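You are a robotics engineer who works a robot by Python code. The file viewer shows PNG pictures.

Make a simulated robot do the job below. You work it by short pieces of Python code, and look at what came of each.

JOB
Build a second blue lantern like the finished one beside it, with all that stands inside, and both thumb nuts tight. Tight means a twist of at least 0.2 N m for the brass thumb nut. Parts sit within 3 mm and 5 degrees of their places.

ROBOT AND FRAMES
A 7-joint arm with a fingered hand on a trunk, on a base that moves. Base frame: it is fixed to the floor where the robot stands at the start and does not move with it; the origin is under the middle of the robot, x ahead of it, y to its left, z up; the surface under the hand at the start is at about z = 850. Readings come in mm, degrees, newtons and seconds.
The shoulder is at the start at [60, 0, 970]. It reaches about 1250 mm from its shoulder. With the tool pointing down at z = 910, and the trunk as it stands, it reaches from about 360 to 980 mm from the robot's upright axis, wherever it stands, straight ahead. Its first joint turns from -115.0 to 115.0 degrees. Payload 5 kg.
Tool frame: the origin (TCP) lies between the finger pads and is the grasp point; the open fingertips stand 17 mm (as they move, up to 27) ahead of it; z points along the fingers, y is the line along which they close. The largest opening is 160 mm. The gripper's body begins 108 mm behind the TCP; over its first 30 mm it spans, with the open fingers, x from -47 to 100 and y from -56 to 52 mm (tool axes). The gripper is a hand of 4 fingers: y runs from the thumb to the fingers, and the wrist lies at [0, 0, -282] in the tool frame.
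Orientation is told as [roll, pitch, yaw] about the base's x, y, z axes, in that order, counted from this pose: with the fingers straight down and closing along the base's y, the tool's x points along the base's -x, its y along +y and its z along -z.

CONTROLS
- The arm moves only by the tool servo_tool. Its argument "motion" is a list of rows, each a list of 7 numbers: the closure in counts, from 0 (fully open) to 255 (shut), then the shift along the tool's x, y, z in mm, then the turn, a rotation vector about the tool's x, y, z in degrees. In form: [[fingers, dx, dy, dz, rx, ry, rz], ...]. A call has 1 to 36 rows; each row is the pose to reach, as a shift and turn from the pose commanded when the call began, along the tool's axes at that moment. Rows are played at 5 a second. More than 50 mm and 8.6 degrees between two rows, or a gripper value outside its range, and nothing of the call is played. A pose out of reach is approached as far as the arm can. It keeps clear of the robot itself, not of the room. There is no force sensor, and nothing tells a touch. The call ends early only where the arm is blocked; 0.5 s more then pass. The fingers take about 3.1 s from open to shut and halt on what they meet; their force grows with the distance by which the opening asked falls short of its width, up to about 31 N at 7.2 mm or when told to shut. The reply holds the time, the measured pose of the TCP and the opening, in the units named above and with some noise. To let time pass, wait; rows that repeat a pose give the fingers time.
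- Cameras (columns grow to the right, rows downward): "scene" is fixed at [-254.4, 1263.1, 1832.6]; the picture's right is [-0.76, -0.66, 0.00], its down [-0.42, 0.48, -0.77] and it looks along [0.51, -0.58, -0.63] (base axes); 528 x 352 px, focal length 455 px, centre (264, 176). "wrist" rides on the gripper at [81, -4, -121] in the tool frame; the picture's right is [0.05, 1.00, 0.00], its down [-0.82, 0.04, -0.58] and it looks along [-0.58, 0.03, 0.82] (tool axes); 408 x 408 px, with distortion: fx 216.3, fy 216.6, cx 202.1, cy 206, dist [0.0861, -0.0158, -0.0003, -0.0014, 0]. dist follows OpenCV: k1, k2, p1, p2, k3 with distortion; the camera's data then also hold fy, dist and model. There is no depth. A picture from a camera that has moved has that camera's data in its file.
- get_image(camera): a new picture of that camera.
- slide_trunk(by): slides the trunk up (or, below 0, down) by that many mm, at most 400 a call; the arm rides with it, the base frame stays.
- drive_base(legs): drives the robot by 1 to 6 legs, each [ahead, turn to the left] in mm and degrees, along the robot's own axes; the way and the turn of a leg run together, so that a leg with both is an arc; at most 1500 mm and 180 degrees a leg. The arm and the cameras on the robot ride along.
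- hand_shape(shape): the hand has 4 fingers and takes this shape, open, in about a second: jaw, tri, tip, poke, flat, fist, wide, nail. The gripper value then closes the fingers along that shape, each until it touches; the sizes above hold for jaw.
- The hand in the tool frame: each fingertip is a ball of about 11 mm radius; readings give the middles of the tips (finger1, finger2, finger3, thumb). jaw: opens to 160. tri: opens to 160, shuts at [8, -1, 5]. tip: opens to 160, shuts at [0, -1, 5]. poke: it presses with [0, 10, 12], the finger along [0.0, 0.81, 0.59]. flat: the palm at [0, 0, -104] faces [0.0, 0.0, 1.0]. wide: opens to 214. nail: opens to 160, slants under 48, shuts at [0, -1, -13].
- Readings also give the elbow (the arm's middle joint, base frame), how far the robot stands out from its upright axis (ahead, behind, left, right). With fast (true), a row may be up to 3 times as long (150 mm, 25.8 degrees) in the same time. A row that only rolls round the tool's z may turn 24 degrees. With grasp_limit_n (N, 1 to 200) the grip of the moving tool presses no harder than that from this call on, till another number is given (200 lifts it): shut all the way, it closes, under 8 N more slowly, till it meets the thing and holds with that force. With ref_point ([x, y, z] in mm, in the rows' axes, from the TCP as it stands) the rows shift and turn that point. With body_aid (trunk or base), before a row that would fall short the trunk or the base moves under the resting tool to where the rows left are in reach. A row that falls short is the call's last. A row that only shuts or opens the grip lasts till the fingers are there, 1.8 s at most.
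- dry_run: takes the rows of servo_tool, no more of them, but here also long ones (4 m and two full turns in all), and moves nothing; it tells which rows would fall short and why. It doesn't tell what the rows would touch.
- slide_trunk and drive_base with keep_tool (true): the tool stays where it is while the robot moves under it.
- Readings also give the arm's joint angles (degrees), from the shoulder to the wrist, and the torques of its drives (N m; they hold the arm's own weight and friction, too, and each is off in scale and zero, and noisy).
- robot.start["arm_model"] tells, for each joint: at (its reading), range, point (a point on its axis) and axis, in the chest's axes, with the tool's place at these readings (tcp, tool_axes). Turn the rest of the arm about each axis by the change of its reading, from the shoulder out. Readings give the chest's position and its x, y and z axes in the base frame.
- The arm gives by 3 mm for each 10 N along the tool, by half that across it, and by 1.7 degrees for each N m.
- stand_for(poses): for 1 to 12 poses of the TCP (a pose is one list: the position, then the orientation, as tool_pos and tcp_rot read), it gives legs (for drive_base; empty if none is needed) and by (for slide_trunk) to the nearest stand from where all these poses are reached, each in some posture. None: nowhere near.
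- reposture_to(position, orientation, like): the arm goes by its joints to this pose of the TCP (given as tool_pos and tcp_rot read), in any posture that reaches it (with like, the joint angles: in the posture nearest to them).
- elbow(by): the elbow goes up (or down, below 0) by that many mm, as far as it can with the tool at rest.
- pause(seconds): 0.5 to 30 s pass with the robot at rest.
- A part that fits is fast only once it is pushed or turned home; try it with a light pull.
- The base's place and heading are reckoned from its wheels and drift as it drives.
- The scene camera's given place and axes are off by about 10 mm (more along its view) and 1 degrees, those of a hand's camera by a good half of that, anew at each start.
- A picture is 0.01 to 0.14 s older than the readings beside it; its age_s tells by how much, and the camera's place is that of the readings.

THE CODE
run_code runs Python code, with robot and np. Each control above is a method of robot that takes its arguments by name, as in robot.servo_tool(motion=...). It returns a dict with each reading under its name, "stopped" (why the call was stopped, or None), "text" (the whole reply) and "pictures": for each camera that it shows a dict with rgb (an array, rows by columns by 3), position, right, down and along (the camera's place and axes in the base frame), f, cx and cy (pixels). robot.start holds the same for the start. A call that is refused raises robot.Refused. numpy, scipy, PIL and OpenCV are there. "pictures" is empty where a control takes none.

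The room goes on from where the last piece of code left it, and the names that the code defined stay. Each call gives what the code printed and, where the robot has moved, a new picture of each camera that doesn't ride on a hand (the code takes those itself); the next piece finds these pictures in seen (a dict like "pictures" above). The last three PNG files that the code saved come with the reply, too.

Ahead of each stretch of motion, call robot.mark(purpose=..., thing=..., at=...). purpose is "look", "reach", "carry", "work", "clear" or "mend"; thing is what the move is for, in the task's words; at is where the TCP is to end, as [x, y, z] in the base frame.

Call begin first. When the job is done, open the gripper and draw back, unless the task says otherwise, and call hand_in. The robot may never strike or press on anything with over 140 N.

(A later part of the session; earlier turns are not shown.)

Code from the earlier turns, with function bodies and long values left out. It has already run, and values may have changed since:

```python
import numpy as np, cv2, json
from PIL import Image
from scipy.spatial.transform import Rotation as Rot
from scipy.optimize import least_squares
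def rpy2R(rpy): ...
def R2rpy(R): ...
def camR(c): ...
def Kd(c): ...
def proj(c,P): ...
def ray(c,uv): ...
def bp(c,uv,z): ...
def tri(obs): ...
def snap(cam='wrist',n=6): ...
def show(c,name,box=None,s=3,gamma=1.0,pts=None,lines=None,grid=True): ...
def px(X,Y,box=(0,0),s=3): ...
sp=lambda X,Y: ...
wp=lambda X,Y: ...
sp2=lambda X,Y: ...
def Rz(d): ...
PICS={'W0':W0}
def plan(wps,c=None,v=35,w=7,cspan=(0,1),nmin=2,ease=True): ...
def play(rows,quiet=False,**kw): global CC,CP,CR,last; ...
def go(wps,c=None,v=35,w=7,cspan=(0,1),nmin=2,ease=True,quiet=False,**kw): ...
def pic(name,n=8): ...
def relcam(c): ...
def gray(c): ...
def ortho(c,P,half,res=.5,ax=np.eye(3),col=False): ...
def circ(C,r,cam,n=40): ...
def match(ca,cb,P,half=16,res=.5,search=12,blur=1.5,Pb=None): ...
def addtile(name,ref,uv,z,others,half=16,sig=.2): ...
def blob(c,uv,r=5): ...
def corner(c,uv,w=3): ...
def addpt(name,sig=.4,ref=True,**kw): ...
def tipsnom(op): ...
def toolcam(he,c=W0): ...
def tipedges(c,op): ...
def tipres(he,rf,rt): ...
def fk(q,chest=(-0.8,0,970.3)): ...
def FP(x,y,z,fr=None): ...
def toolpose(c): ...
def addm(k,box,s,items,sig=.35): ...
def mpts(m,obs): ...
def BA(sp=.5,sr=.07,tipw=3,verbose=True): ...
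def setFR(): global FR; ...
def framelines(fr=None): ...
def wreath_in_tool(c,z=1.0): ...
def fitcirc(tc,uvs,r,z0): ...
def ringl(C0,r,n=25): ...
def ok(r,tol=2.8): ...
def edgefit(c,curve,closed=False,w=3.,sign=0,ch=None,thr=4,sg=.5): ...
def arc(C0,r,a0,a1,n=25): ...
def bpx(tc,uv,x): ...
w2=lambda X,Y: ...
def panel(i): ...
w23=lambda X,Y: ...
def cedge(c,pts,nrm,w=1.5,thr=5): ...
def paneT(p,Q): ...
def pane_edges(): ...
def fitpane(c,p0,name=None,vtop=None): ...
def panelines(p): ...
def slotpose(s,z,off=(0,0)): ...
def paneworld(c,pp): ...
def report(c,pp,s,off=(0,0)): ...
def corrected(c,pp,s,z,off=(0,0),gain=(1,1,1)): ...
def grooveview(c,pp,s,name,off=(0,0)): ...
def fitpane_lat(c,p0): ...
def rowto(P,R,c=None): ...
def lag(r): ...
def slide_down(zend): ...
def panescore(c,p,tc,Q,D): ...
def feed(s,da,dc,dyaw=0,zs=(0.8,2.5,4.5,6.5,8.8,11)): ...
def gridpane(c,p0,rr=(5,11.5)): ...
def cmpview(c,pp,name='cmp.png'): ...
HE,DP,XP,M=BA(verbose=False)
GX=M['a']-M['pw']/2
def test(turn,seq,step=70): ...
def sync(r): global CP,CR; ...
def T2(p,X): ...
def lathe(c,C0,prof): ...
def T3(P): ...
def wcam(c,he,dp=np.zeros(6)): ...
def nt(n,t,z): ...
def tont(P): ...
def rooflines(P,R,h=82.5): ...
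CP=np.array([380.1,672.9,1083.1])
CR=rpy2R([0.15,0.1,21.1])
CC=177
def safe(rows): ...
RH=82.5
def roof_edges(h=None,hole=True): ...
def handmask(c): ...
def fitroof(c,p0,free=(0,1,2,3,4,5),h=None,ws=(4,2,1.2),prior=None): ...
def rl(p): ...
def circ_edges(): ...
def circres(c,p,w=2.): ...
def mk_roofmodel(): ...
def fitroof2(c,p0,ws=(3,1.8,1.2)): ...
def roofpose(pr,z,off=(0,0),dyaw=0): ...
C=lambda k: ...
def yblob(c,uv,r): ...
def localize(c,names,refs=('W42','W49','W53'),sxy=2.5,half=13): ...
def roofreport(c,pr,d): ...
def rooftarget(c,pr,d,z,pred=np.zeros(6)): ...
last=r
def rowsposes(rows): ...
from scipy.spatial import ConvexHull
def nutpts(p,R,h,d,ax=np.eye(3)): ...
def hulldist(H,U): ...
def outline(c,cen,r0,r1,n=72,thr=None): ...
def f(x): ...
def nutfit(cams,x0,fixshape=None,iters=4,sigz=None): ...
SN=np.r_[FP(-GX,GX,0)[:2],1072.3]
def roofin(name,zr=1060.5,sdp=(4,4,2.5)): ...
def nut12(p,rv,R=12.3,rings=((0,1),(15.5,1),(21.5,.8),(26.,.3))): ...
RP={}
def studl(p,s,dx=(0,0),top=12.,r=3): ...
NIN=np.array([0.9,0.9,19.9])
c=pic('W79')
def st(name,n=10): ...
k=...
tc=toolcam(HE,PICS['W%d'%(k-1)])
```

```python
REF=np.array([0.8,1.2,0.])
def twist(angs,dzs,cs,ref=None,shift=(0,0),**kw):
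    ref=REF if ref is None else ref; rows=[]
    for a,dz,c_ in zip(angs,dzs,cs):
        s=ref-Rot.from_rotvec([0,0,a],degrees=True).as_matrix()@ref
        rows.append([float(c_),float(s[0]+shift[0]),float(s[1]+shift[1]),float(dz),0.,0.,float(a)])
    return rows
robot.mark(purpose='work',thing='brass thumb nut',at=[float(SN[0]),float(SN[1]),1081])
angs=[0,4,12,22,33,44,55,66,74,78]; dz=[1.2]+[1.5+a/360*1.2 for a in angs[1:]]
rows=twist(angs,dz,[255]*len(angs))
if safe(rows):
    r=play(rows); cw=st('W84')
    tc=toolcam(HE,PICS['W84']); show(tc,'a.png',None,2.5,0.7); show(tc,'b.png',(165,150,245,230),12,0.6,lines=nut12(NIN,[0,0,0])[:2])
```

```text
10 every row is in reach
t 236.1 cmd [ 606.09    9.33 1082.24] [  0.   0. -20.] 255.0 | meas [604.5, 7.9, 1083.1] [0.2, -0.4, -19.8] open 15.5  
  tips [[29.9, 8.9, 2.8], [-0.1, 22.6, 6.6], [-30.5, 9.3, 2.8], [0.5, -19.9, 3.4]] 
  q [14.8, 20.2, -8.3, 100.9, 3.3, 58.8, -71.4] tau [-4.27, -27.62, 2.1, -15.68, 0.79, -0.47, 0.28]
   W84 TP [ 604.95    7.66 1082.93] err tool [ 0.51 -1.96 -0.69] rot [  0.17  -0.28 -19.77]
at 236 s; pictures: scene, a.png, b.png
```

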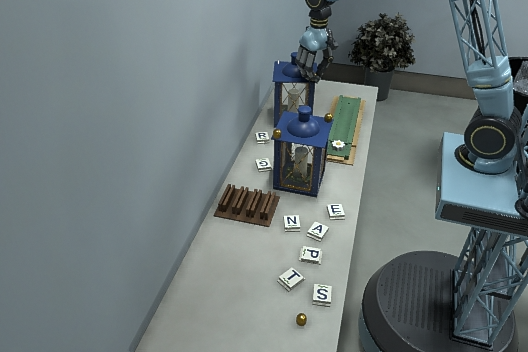

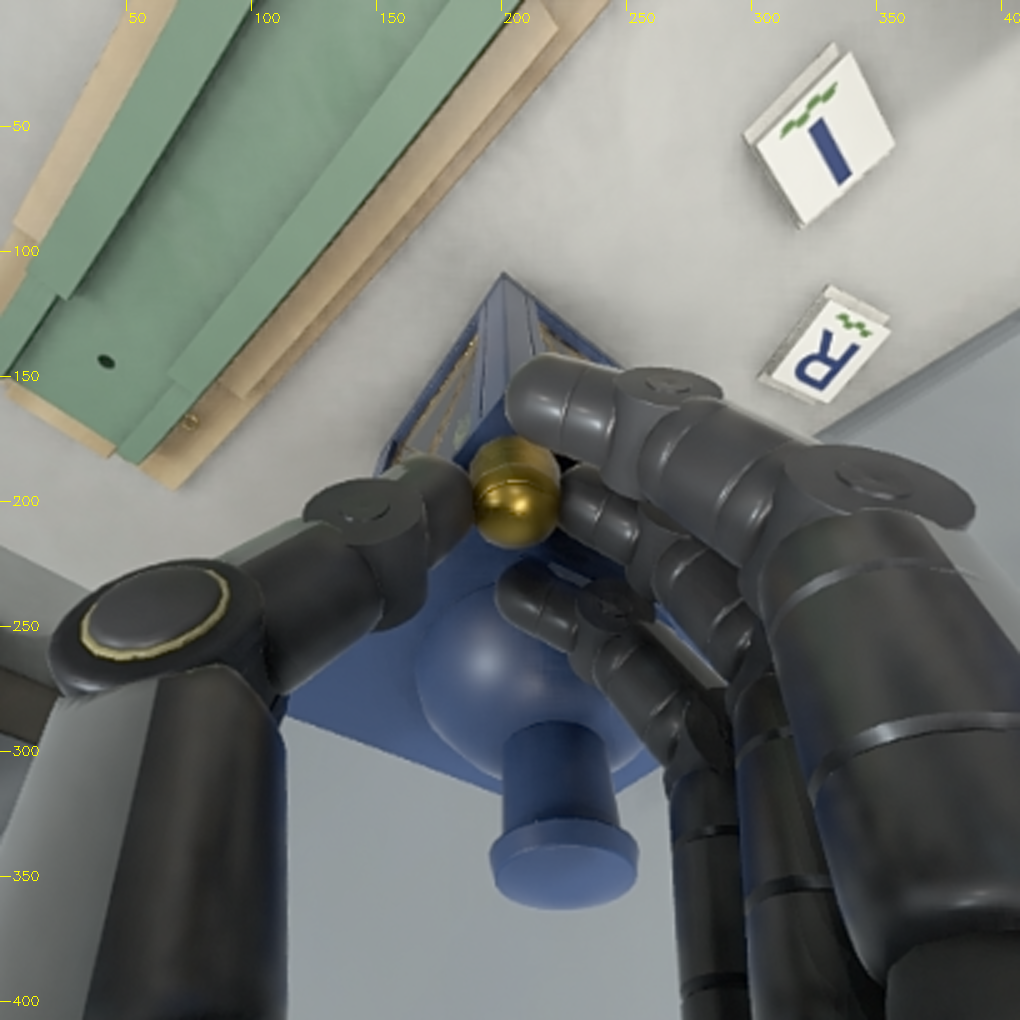

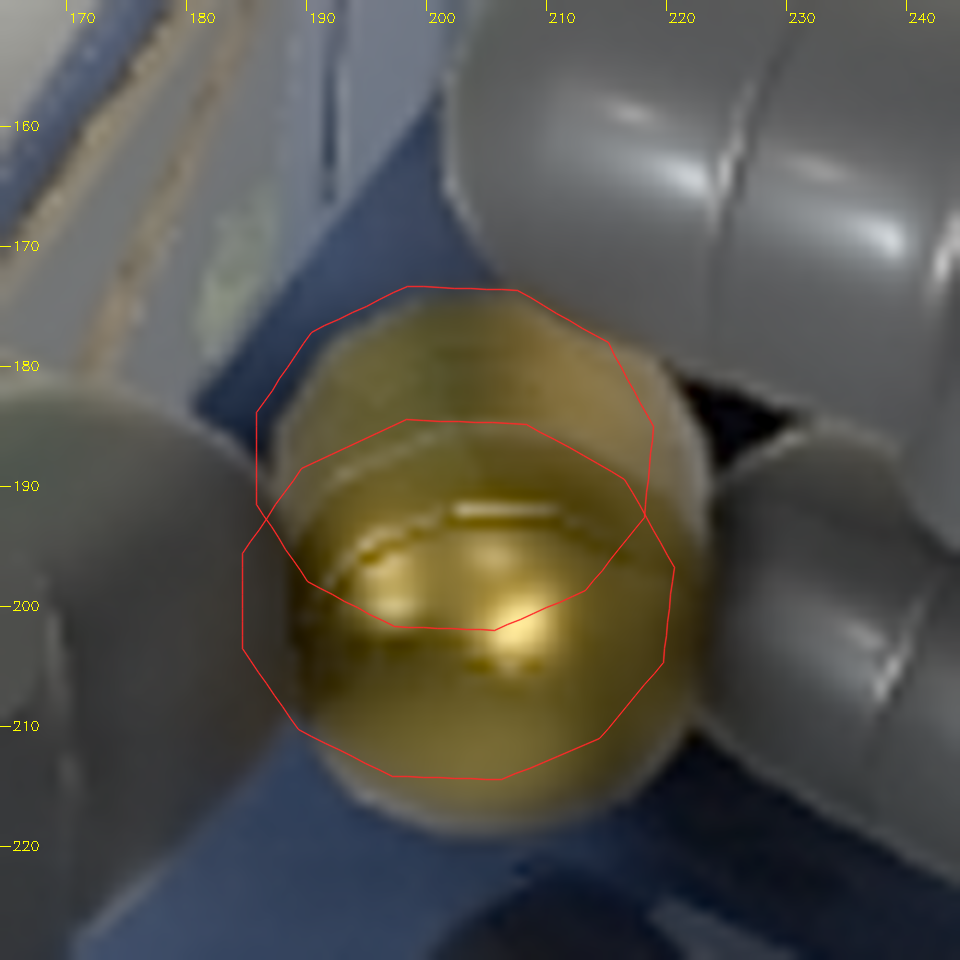

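```python
def onx(tc,uv,x):
    v=ray(tc,np.array(uv,float).reshape(-1,2)); t=(x-tc['position'][0])/v[:,0]; return tc['position']+v*t[:,None]
show(tc,'a.png',(230,120,408,300),6,0.6)
print('finger1 distal joint disc',onx(tc,[(267,154),(288,158),(246,152)],42))
print('finger1 middle joint disc',onx(tc,[(348,192),(388,206),(314,183),(370,212)],43))
print('thumb discs',onx(tc,[(143,204),(121,206),(61,244),(20,262),(33,252)],14))
cw=C('W84'); print('cap in tool',cw['TR'].T@(np.array([698.5,-2.3,1131.5])-cw['TP']))
print(last['text'])
```

```text
finger1 distal joint disc [[ 42.    30.01 -15.29]
 [ 42.    38.73 -19.53]
 [ 42.    20.14 -13.54]]
finger1 middle joint disc [[ 43.    48.45 -50.9 ]
 [ 43.    56.09 -58.82]
 [ 43.    39.49 -45.06]
 [ 43.    48.47 -62.35]]
thumb discs [[ 14.   -31.56 -20.75]
 [ 14.   -42.15 -23.17]
 [ 14.   -57.38 -50.5 ]
 [ 14.   -66.49 -59.57]
 [ 14.   -65.08 -54.8 ]]
cap in tool [-91.64  22.42 -48.05]
time: 236.1
tool_pos: [604.5, 7.9, 1083.1]
tcp_rot: [0.2, -0.4, -19.8]
opening: 15.5
shape: jaw
fingertips: [[29.9, 8.9, 2.8], [-0.1, 22.6, 6.6], [-30.5, 9.3, 2.8], [0.5, -19.9, 3.4]]
joint angles: [14.8, 20.2, -8.3, 100.9, 3.3, 58.8, -71.4]
joint torques: [-4.27, -27.62, 2.1, -15.68, 0.79, -0.47, 0.28]
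elbow: [185.3, 14.9, 1561.9]
joints allow a turn about the tool's z of: [290.0, -110.0]
trunk travel left (down, up): [-465.0, 525.0]
robot x, y, heading: [-82.0, -29.8, 23.1]
stands out: [722.0, 310.0, 350.0, 350.0]
chest position: [-80.5, -33.7, 1109.7]
chest axes: [[0.9195, 0.393, 0.0002], [-0.393, 0.9195, 0.0], [-0.0002, -0.0001, 1.0]]
at 236 s; pictures: a.png
```

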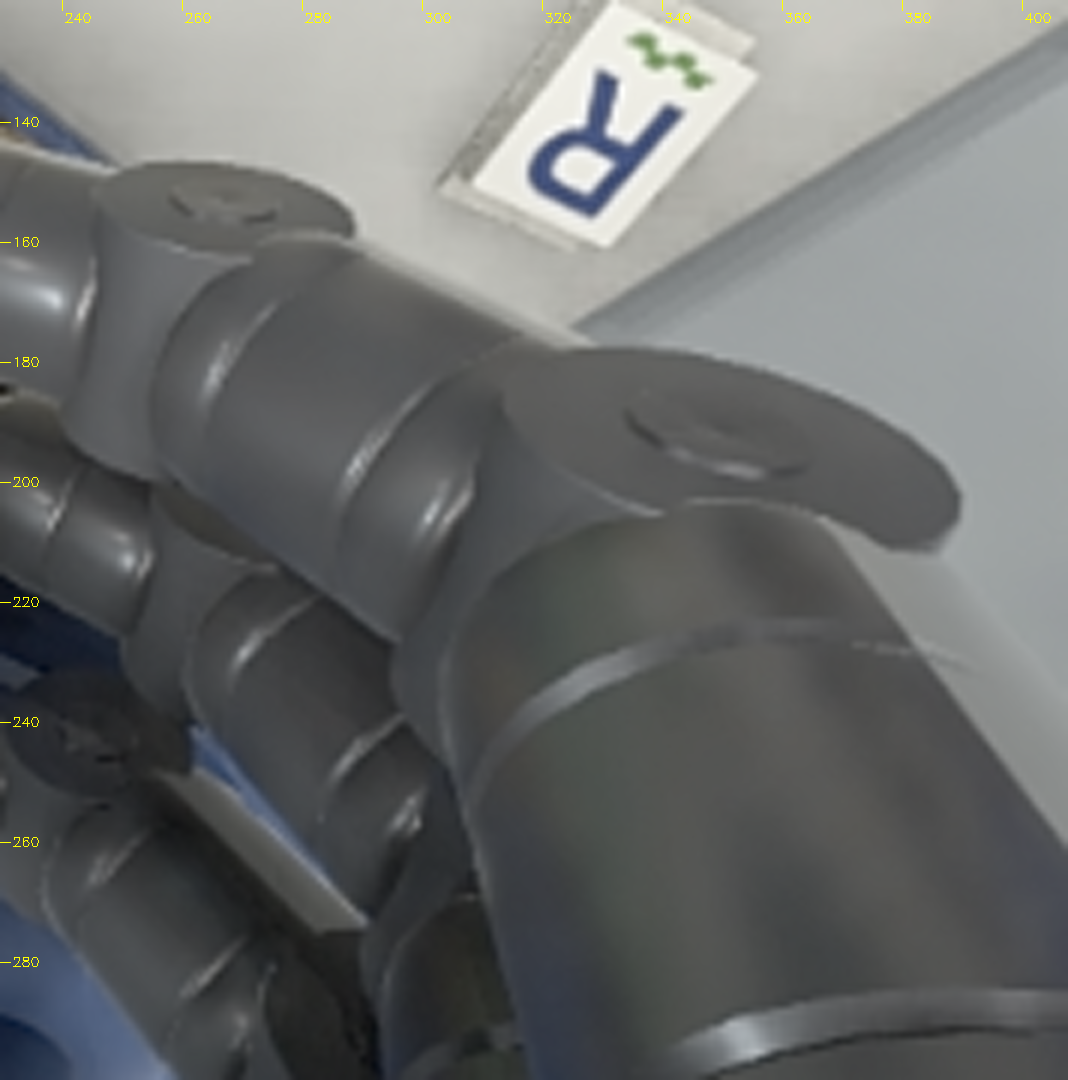

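```python
def ramp(total,step=15):
    n=int(np.ceil(abs(total)/step))+1; w=np.ones(n); w[0]=w[-1]=.5; a=np.cumsum(w); return list(a/a[-1]*total)
def turn(total,dz=0.,step=15,shift=(0,0),c=None,name=None,**kw):
    a=ramp(total,step); rows=twist(a,[dz*t/total for t in a],[CC if c is None else c]*len(a),shift=shift)
    if not safe(rows): return None
    r=play(rows,**kw)
    if name: st(name)
    return r
REF=np.array([0.8,1.0,0.])
# nut axis in the world stays put; hand is eased 1.4 mm toward the thumb side
AX=np.array([605.7,10.5])
def twistw(total,dz,ref,step=15,c=None,ax=None):
    """roll about the stud; ref = nut axis in the tool at the end"""
    ax=AX if ax is None else ax; a=ramp(total,step); rows=[]
    r0=(CR.T@(np.r_[ax,CP[2]]-CP))[:2]
    for i,t in enumerate(a):
        u=min(1,(i+1)/3); rf=np.r_[r0*(1-u)+np.array(ref[:2])*u,0]; Rr=Rot.from_rotvec([0,0,t],degrees=True).as_matrix()
        s=np.r_[r0,0]-Rr@rf
        rows.append([float(CC if c is None else c),float(s[0]),float(s[1]),float(dz*t/total),0.,0.,float(t)])
    return rows
rows=twistw(70,0.3,(0.4,2.4))
if safe(rows):
    r=play(rows); cw=st('W85'); tc=toolcam(HE,PICS['W85']); show(tc,'a.png',None,2.5,0.7)
```

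```text
6 every row is in reach
t 237.7 cmd [ 603.3    10.1  1081.94] [ -0.   0. -90.] 255.0 | meas [602.7, 10.3, 1083.5] [0.3, 0.0, -90.2] open 15.5  
  tips [[29.5, 7.7, 3.2], [-0.1, 22.6, 6.6], [-30.5, 9.3, 2.8], [0.3, -19.2, 2.8]] 
  q [4.8, 20.8, -20.6, 101.3, 8.4, 59.0, -5.2] tau [-1.63, -27.67, -0.24, -15.75, 0.23, -0.02, 0.22]
   W85 TP [ 602.58   10.11 1082.82] err tool [ 0.01 -0.72 -0.88] rot [  0.34   0.04 -90.11]
at 238 s; pictures: scene, a.png
```

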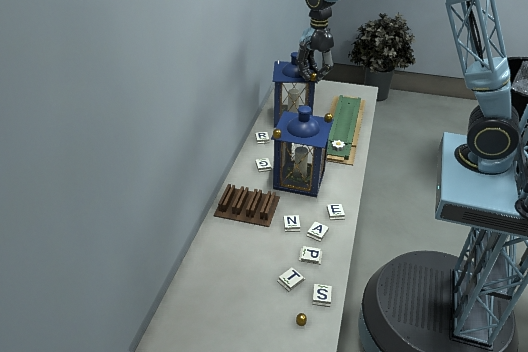

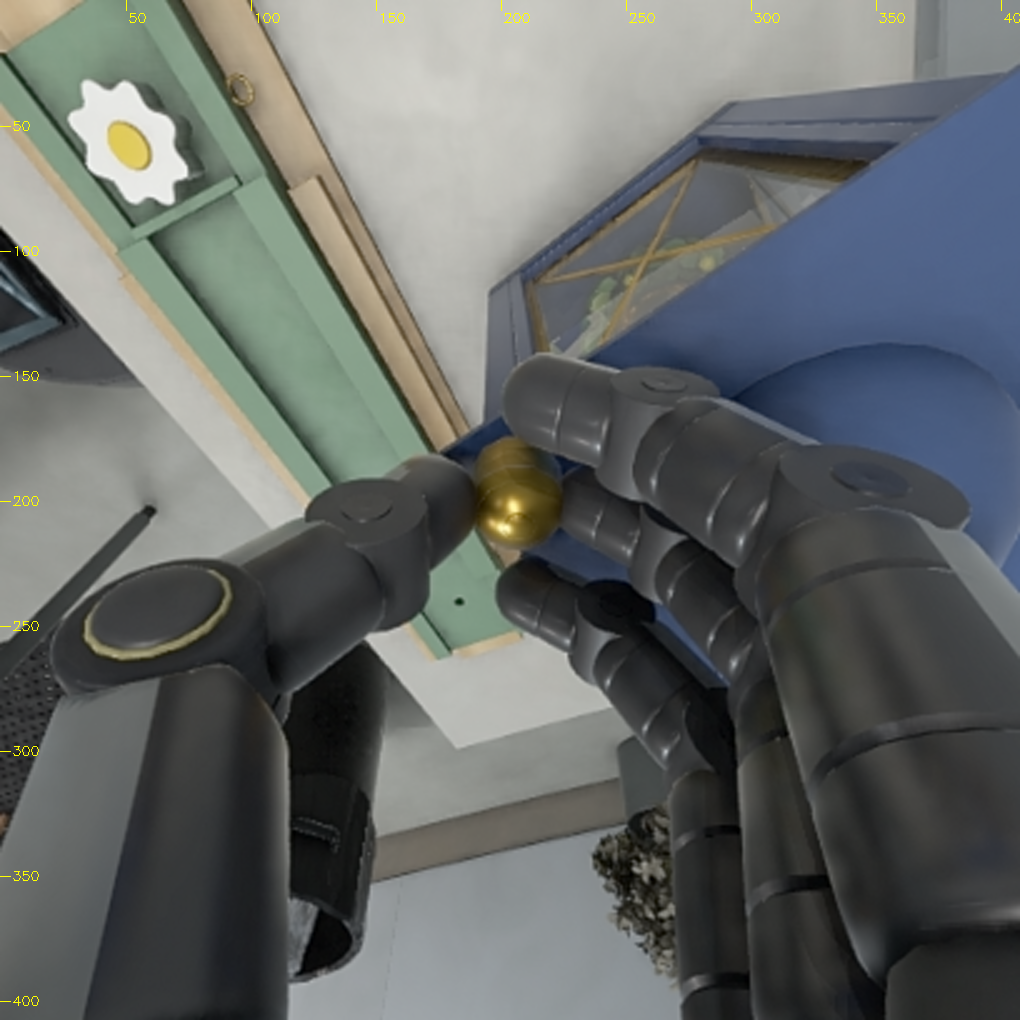

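```python
def nutpic(name,f='a.png'):
    tc=toolcam(HE,PICS[name]); show(tc,f,(165,150,245,230),7,0.6,lines=nut12(np.array([.4,3.2,19.6]),[0,0,0])[:2]); return np.array(Image.open(f))
rows=twistw(80,0.25,(0.4,3.0),step=18)
if safe(rows):
    r=play(rows); cw=st('W86')
    if r['joint torques'][6]<0.36 and not r['stopped']:
        rows=twistw(80,0.25,(0.4,3.0),step=18)
        if safe(rows): r=play(rows); cw=st('W87')
ims=[nutpic(n) for n in ('W84','W85','W86','W87') if n in PICS]
Image.fromarray(np.vstack([np.hstack(ims[:2]),np.hstack((ims[2:]*2)[:2])])).save('a.png')
show(cw,'b.png',None,2.5,0.7)
```

```text
6 every row is in reach
t 239.3 cmd [ 604.79   13.38 1081.69] [  -0.   -0. -170.] 255.0 | meas [604.6, 13.1, 1082.6] [0.2, 0.2, -170.1] open 14.4  
  tips [[29.5, 7.7, 3.2], [-0.1, 22.6, 6.6], [-30.5, 7.8, 3.4], [0.1, -19.3, 4.3]] 
  q [-8.1, 23.8, -37.3, 100.8, 16.2, 60.6, 68.3] tau [-0.88, -25.48, -5.4, -13.76, -0.88, 0.53, -0.02]
   W86 TP [ 605.08   13.31 1081.98] err tool [ 0.27  0.12 -0.29] rot [   0.21    0.24 -170.  ]
6 every row is in reach
t 240.8 cmd [ 608.38   11.9  1081.44] [  0.  -0. 110.] 255.0 | meas [607.9, 12.1, 1082.4] [-0.1, 0.2, 110.0] open 14.3  
  tips [[29.5, 7.7, 3.2], [-0.1, 22.6, 6.6], [-30.5, 7.8, 3.4], [0.1, -19.3, 4.3]] 
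  q [-19.4, 29.7, -54.6, 100.3, 26.7, 63.8, 139.5] tau [-2.66, -26.08, -6.39, -12.74, -0.38, 1.06, 0.01]
   W87 TP [ 607.7    11.44 1082.32] err tool [ 0.2   0.8  -0.88] rot [ -0.16   0.14 109.98]
at 241 s; pictures: scene, a.png, b.png
```

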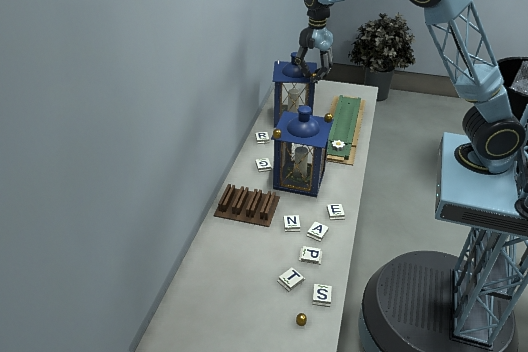

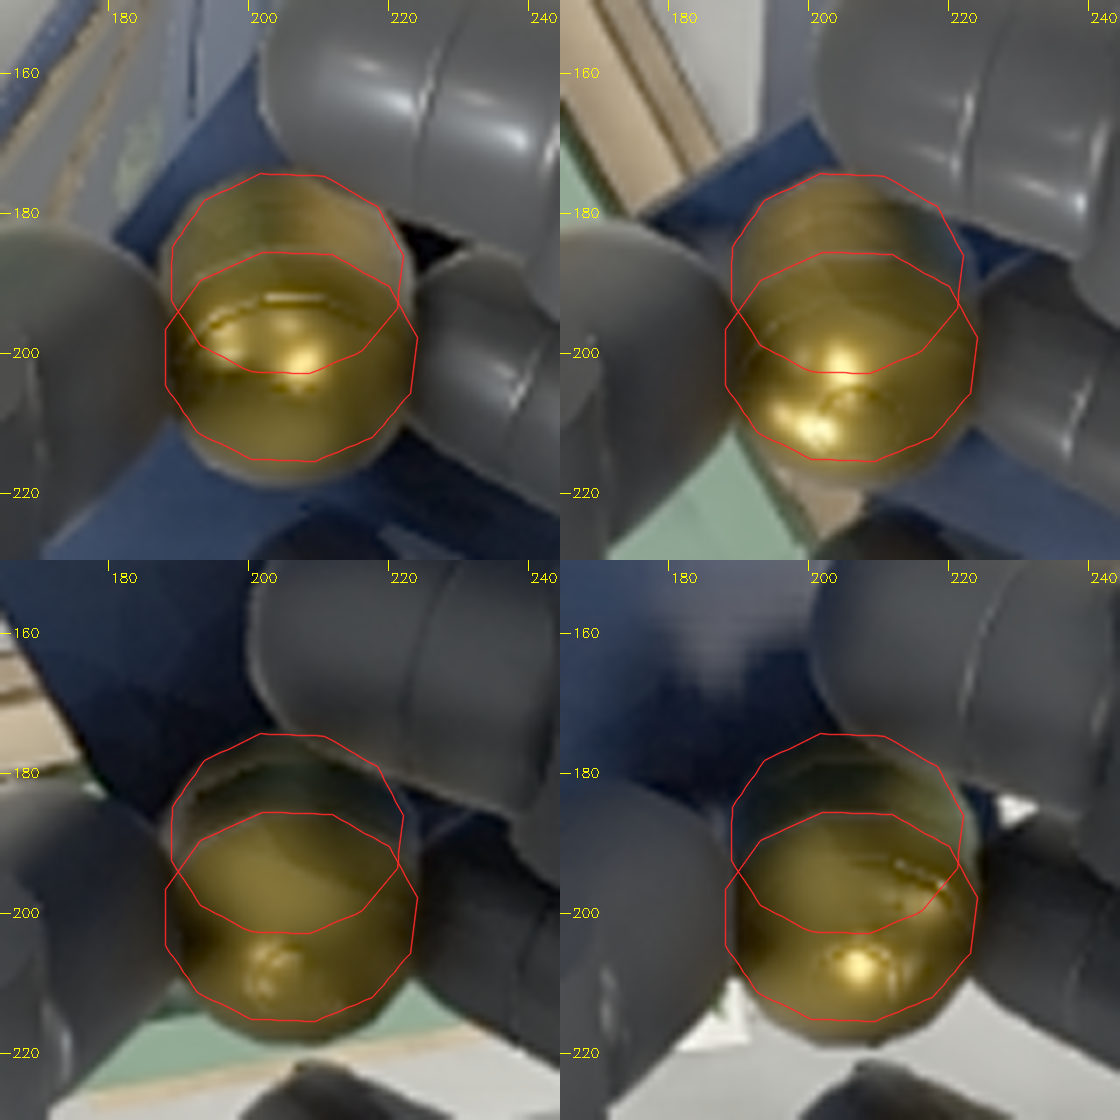

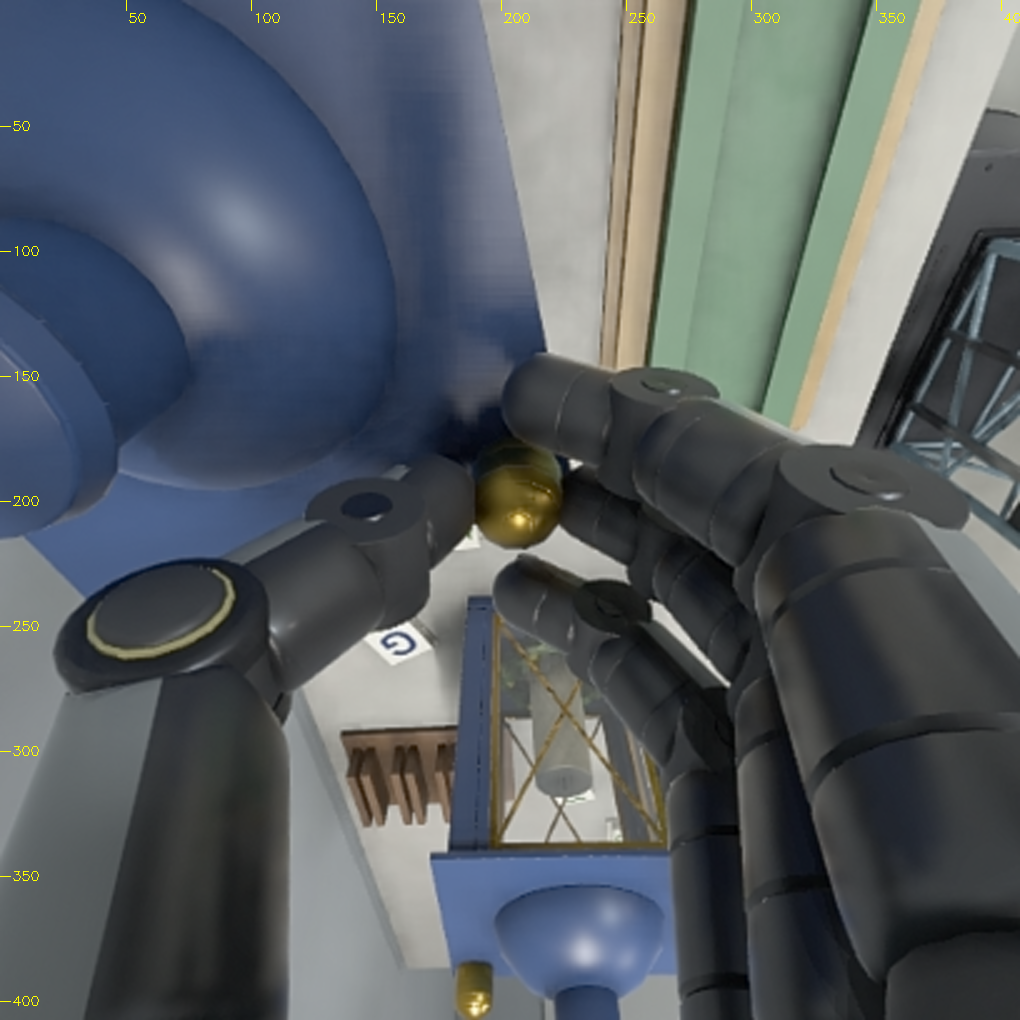

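```python
print([l for l in last['text'].split('\n') if 'allow' in l or 'elbow' in l])
r=play([[255,0,0,-1.8,0,0,0],[255,0,0,-3.2,0,0,0]]); cw=st('W88',16); cw=st('W88',16)
ims=[nutpic(n) for n in ('W87','W88')]; Image.fromarray(np.hstack(ims)).save('a.png')
```

```text
['elbow: [195.9, 149.1, 1531.8]', "joints allow a turn about the tool's z of: [60.0, -340.0]"]
t 241.4 cmd [ 608.38   11.9  1084.64] [  0.  -0. 110.] 255 | meas [608.9, 11.8, 1082.2] [-0.1, 0.2, 109.8] open 13.8  
  tips [[29.5, 7.7, 3.2], [-0.1, 22.6, 6.6], [-30.5, 7.8, 3.4], [-0.1, -20.6, 3.8]] 
  q [-19.4, 29.7, -54.7, 100.2, 26.6, 64.0, 139.6] tau [-2.21, -29.14, -8.73, -15.05, -0.49, 0.72, 0.26]
   W88 TP [ 608.46   11.4  1083.43] err tool [0.5  0.1  1.21] rot [ -0.09   0.19 109.81]
   W88 TP [ 608.46   11.4  1083.43] err tool [0.5  0.1  1.21] rot [ -0.09   0.19 109.81]
at 241 s; pictures: scene, a.png
```

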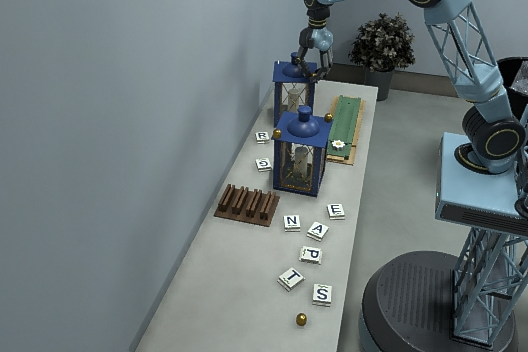

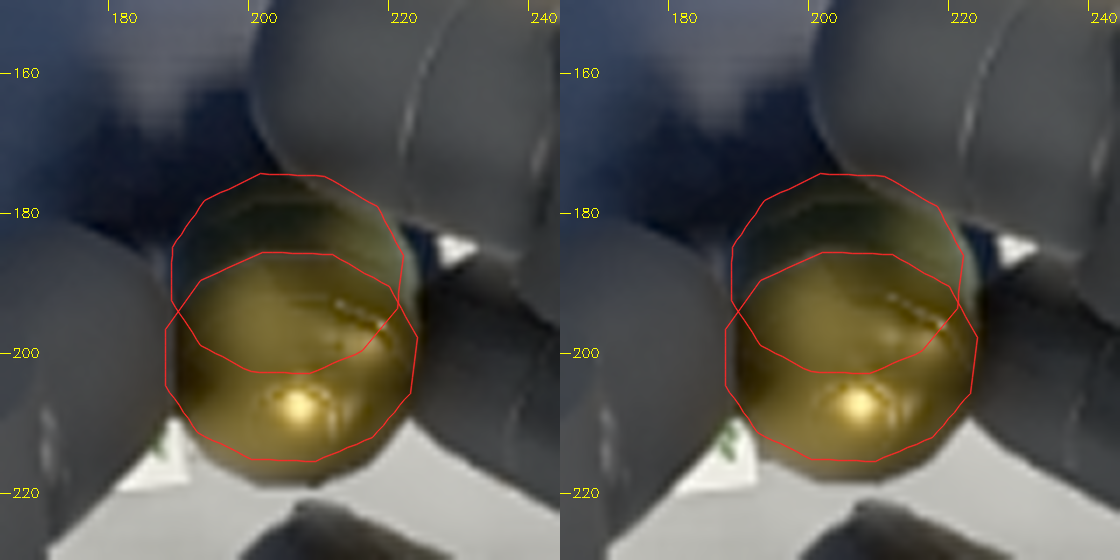

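```python
def axrows(seq,ax=None):
    """seq: (cumulative turn deg, world z, nut x in tool, nut y in tool, closure); tool kept upright about the stud"""
    ax=AX if ax is None else ax; rows=[]
    for t,z,nx,ny,c_ in seq:
        Rn=CR@Rot.from_rotvec([0,0,t],degrees=True).as_matrix(); P=np.r_[ax,z]-Rn@np.array([nx,ny,0.])
        d=CR.T@(P-CP); rows.append([float(round(c_)),float(d[0]),float(d[1]),float(d[2]),0.,0.,float(t)])
    return rows
def sm(u): u=np.clip(u,0,1); return u*u*(3-2*u)
def backswing(total,z0,ztop,z1,up=(0,85),down=(None,None),copen=197,ny=0.5,step=23):
    a=ramp(total,step); d0=down[0] if down[0] is not None else total-85
    seq=[(0,z0,0.3,-0.3,copen)]
    for t in a:
        z=z0+(ztop-z0)*sm((t-up[0])/(up[1]-up[0]))+(z1-ztop)*sm((t-d0)/(total-d0))
        seq.append((-t,z,0.2,-0.7+(ny+.7)*sm((t-d0)/(total-d0)),copen))
    return seq
seq=backswing(305,1084,1121,1081.3,up=(-8,85))
seq=[seq[0]]+seq
for s_ in seq: print(np.round(s_,1), end=' ')
rows=axrows(seq)
if safe(rows):
    r=play(rows); cw=st('W89'); tc=toolcam(HE,PICS['W89']); show(tc,'a.png',None,2.5,0.7); nutpic('W89','b.png')
```

```text
[   0.  1084.     0.3   -0.3  197. ] [   0.  1084.     0.3   -0.3  197. ] [ -10.9 1088.     0.2   -0.7  197. ] [ -32.7 1099.     0.2   -0.7  197. ] [ -54.5 1111.7    0.2   -0.7  197. ] [ -76.2 1120.1    0.2   -0.7  197. ] [ -98.  1121.     0.2   -0.7  197. ] [-119.8 1121.     0.2   -0.7  197. ] [-141.6 1121.     0.2   -0.7  197. ] [-163.4 1121.     0.2   -0.7  197. ] [-185.2 1121.     0.2   -0.7  197. ] [-207.  1121.     0.2   -0.7  197. ] [-228.8 1119.8    0.2   -0.7  197. ] [-250.5 1109.3    0.2   -0.3  197. ] [-272.3 1094.4    0.2    0.1  197. ] [-294.1 1083.1    0.2    0.4  197. ] [-305.  1081.3    0.2    0.5  197. ] 17 every row is in reach
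Traceback (most recent call last):
  File "code115", line 22, in <module>
    r=play(rows); cw=st('W89'); tc=toolcam(HE,PICS['W89']); show(tc,'a.png',None,2.5,0.7); nutpic('W89','b.png')
  File "code5", line 33, in play
    r=robot.servo_tool(motion=rows,**kw); last=r
Refused: row 3 steps farther than a row can; nothing moved
at 241 s; pictures: scene
```

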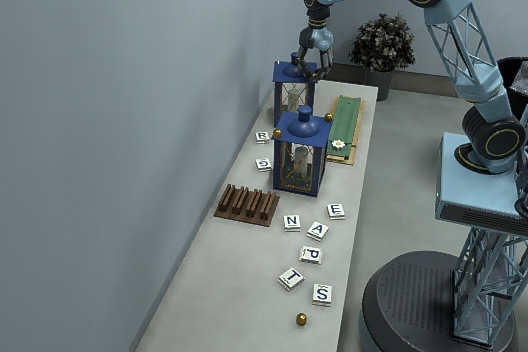

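```python
def backrows(total,ztop,z1,copen=197,ny=0.5,nx=0.2,ax=None):
    z0=CP[2]; seq=[]
    for t,u in ((2,.2),(9,.62),(17,1.)): seq.append((-t,z0+(ztop-z0)*u,nx,ny,copen))
    mid=total-17-19; n=int(np.ceil(mid/23.0))
    for i in range(n): seq.append((-(17+mid*(i+1)/n),ztop,nx,ny,copen))
    for t,u in ((11,.36),(4,.72),(0.5,.94),(0,1.)): seq.append((-(total-t),ztop+(z1-ztop)*u,nx,ny,copen))
    return [[float(copen),0,0,0,0,0,0]]+axrows(seq,ax)
rows=backrows(305,1121,1081.3)
print(np.round(rows,1))
if safe(rows):
    r=play(rows); cw=st('W89'); tc=toolcam(HE,PICS['W89']); show(tc,'a.png',None,2.5,0.7); nutpic('W89','b.png')
```

```text
[[ 197.     0.     0.     0.     0.     0.     0. ]
 [ 197.     0.2    2.5   -7.3    0.     0.    -2. ]
 [ 197.     0.1    2.5  -22.5    0.     0.    -9. ]
 [ 197.     0.1    2.6  -36.4    0.     0.   -17. ]
 [ 197.    -0.1    2.7  -36.4    0.     0.   -39.4]
 [ 197.    -0.1    2.9  -36.4    0.     0.   -61.8]
 [ 197.    -0.1    3.1  -36.4    0.     0.   -84.2]
 [ 197.    -0.     3.3  -36.4    0.     0.  -106.7]
 [ 197.     0.1    3.5  -36.4    0.     0.  -129.1]
 [ 197.     0.3    3.5  -36.4    0.     0.  -151.5]
 [ 197.     0.5    3.5  -36.4    0.     0.  -173.9]
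 [ 197.     0.7    3.4  -36.4    0.     0.  -196.3]
 [ 197.     0.9    3.3  -36.4    0.     0.  -218.8]
 [ 197.     0.9    3.1  -36.4    0.     0.  -241.2]
 [ 197.     0.9    2.9  -36.4    0.     0.  -263.6]
 [ 197.     0.8    2.7  -36.4    0.     0.  -286. ]
 [ 197.     0.8    2.6  -22.1    0.     0.  -294. ]
 [ 197.     0.7    2.6   -7.8    0.     0.  -301. ]
 [ 197.     0.7    2.6    1.     0.     0.  -304.5]
 [ 197.     0.7    2.5    3.3    0.     0.  -305. ]]
20 every row is in reach
t 247.4 cmd [ 606.22   10.38 1081.3 ] [ 0. -0. 55.] 197.0 | meas [606.6, 11.0, 1080.2] [-0.1, 0.1, 54.8] open 36.6  
  tips [[30.3, 28.4, 6.1], [0.0, 28.8, 6.4], [-29.5, 28.7, 6.5], [-0.3, -31.3, 4.5]] 
  q [23.1, 20.5, 2.4, 100.7, -1.1, 58.8, -141.9] tau [-2.0, -28.99, 1.52, -16.11, 0.12, 0.33, 0.17]
   W89 TP [ 606.74   10.56 1080.6 ] err tool [-0.44 -0.32  0.7 ] rot [-0.04  0.11 54.84]
at 247 s; pictures: scene, a.png, b.png
```

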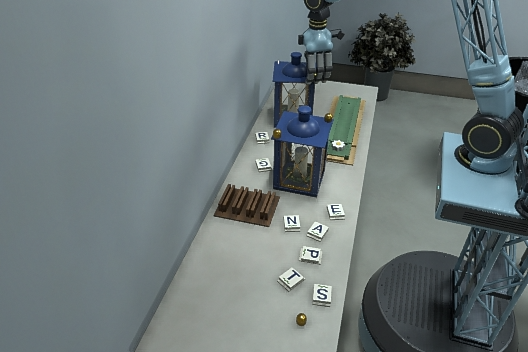

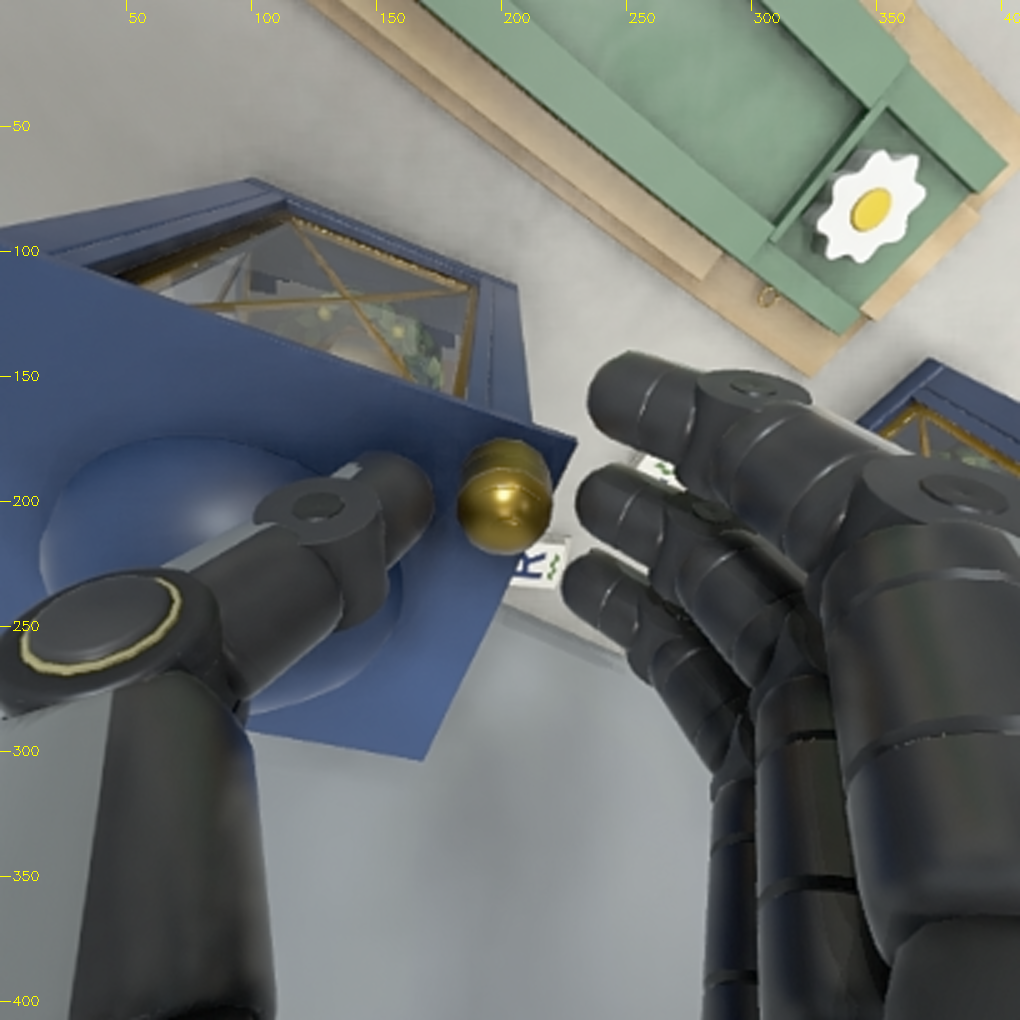

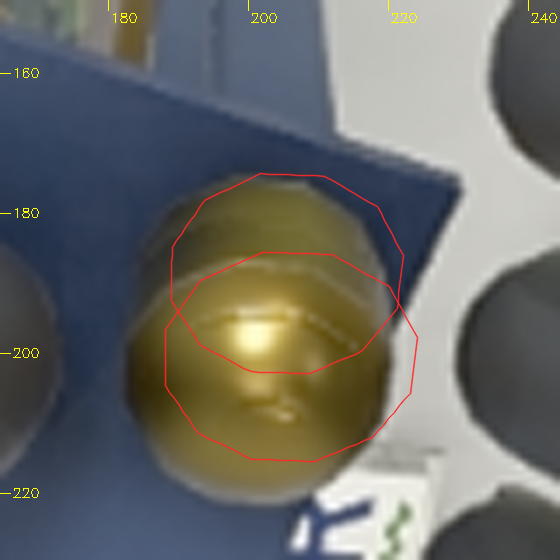

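```python
def nutheight(name,s=1,dx=(-.5,-.5),show_=None):
    p,hs=roofin(name,sdp=(4,4,.6)); tc=toolcam(HE,PICS[name]); Rm=Rot.from_rotvec(p[3:],degrees=True).as_matrix()
    base=paneT(p,np.array([[s*GX+dx[0],s*GX+dx[1],0.]]))[0]; A=Rm@np.diag([1,-1,-1.])
    y=np.array([0.,2.]); hm=None
    for it in range(4):
        mk=lambda y:proj(tc,nutpts(base+np.array([0,y[0],0])-Rm[:,2]*y[1],12.55,13.47,11.46,A))
        Q=mk(y); hv=ConvexHull(Q).vertices; q=Q[np.r_[hv,hv[0]]]
        L=np.r_[0,np.cumsum(np.linalg.norm(np.diff(q,axis=0),axis=1))]; t=np.arange(0,L[-1],1.)
        pp=np.c_[np.interp(t,L,q[:,0]),np.interp(t,L,q[:,1])]; tg=np.roll(pp,-2,0)-np.roll(pp,2,0); tg/=np.linalg.norm(tg,axis=1)[:,None]
        U,g=cedge(tc,pp,np.c_[tg[:,1],-tg[:,0]],w=2.5 if it<2 else 1.3,thr=3); U=U[g]
        y=least_squares(lambda y:hulldist(mk(y),U)/.3,y,loss='cauchy').x
    print('  NUT',name,'gap %.2f'%y[1],'dy %.2f'%y[0],'stud in tool',base)
    return y
for n in ('W79','W82','W83','W89'): nutheight(n)
```

```text
roof [-36.63 -83.54  34.6    0.14   0.01  21.03] sd [0.28 0.16 0.35 0.12 0.13 0.15] n [4, 0, 16, 10] rms px 0.31
  world [ 698.11   -2.49 1060.2 ] [ 0.   -0.03 37.09]
  holes tool [array([ 1.68,  2.63, 34.78]), array([ -74.94, -169.72,   34.41])] world [array([ 604.71,   10.49, 1060.17]), array([ 791.52,  -15.47, 1060.24])] px [[204.33 177.78]
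 [  9.76 245.03]]
  NUT W79 gap -1.36 dy 1.22 stud in tool [ 1.4   1.99 34.77]
roof [-37.31 -84.51  25.07   0.14  -0.06  20.98] sd [0.42 0.15 0.41 0.12 0.14 0.14] n [5, 0, 16, 10] rms px 0.31
  world [ 698.5    -3.   1059.75] [-0.04 -0.03 37.07]
  holes tool [array([ 1.07,  1.64, 25.31]), array([ -75.69, -170.65,   24.83])] world [array([ 605.09,   10.02, 1059.66]), array([ 791.9 ,  -16.01, 1059.84])] px [[203.19 184.47]
 [  0.7  253.71]]
  NUT W82 gap 5.18 dy 0.38 stud in tool [ 0.78  0.99 25.3 ]
roof [-38.22 -84.46  23.89   0.04   0.1   20.71] sd [0.28 0.13 0.34 0.11 0.14 0.12] n [3, 0, 17, 10] rms px 0.18
  world [ 698.94   -2.15 1060.29] [-0.05  0.05 37.41]
  holes tool [array([ 0.57,  1.5 , 23.84]), array([ -77.01, -170.42,   23.93])] world [array([ 605.46,   10.3 , 1060.29]), array([ 792.42,  -14.6 , 1060.29])] px [[203.   186.04]
 [  0.92 255.55]]
  NUT W83 gap 3.46 dy 0.58 stud in tool [ 0.28  0.85 23.84]
roof [-40.92 -82.69  18.18  -0.05  -0.21  17.46] sd [0.35 0.1  0.48 0.13 0.18 0.08] n [4, 0, 16, 10] rms px 0.16
  world [ 697.9    -3.64 1062.39] [ 0.02 -0.1  37.38]
  holes tool [array([ 2.68,  0.93, 18.31]), array([ -84.53, -166.31,   18.05])] world [array([ 604.43,    8.86, 1062.29]), array([ 791.37,  -16.15, 1062.49])] px [[202.45 187.33]
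 [  5.1  266.75]]
  NUT W89 gap 5.47 dy -0.07 stud in tool [ 2.35  0.3  18.31]
at 247 s; pictures: none, as the robot has not moved
```

```python
print(RH,M)
p,hs=roofin('W89',sdp=(4,4,.3)); tc=toolcam(HE,PICS['W89'])
show(tc,'a.png',(140,140,250,250),10,0.6,lines=rl(p)[:1])
show(tc,'b.png',(0,80,250,320),4.5,0.6,lines=rl(p)[:1])
```

```text
82.5 {'cx': np.float64(699.4709378227349), 'cy': np.float64(-3.323430527521084), 'yaw': np.float64(37.5602033862159), 'a': np.float64(74.25195106529955), 'pw': np.float64(15.135048375501972), 'll': np.float64(7.20447039496313), 'lt': np.float64(4.697238077962825), 'H': np.float64(1054.9220647885154), 'Hl': np.float64(1056.166741839239), 'zb': np.float64(867.7857265153294), 'z0': np.float64(853.0402561089743), 'zs': np.float64(1072.2504672622053), 'zr': np.float64(878.7952598607518), 'rr': np.float64(25.23501720256995)}
roof [-41.66 -82.51  19.53  -0.07  -0.74  17.61] sd [0.52 0.17 0.79 0.14 0.34 0.16] n [1, 0, 16, 11] rms px 0.23
  world [ 698.18   -2.94 1061.05] [ 0.12 -0.63 37.22]
  holes tool [array([ 1.71,  1.23, 20.15]), array([ -85.04, -166.25,   18.91])] world [array([ 604.74,    9.82, 1060.45]), array([ 791.61,  -15.7 , 1061.64])] px [[202.77 187.21]
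 [  6.21 266.33]]
at 247 s; pictures: a.png, b.png
```

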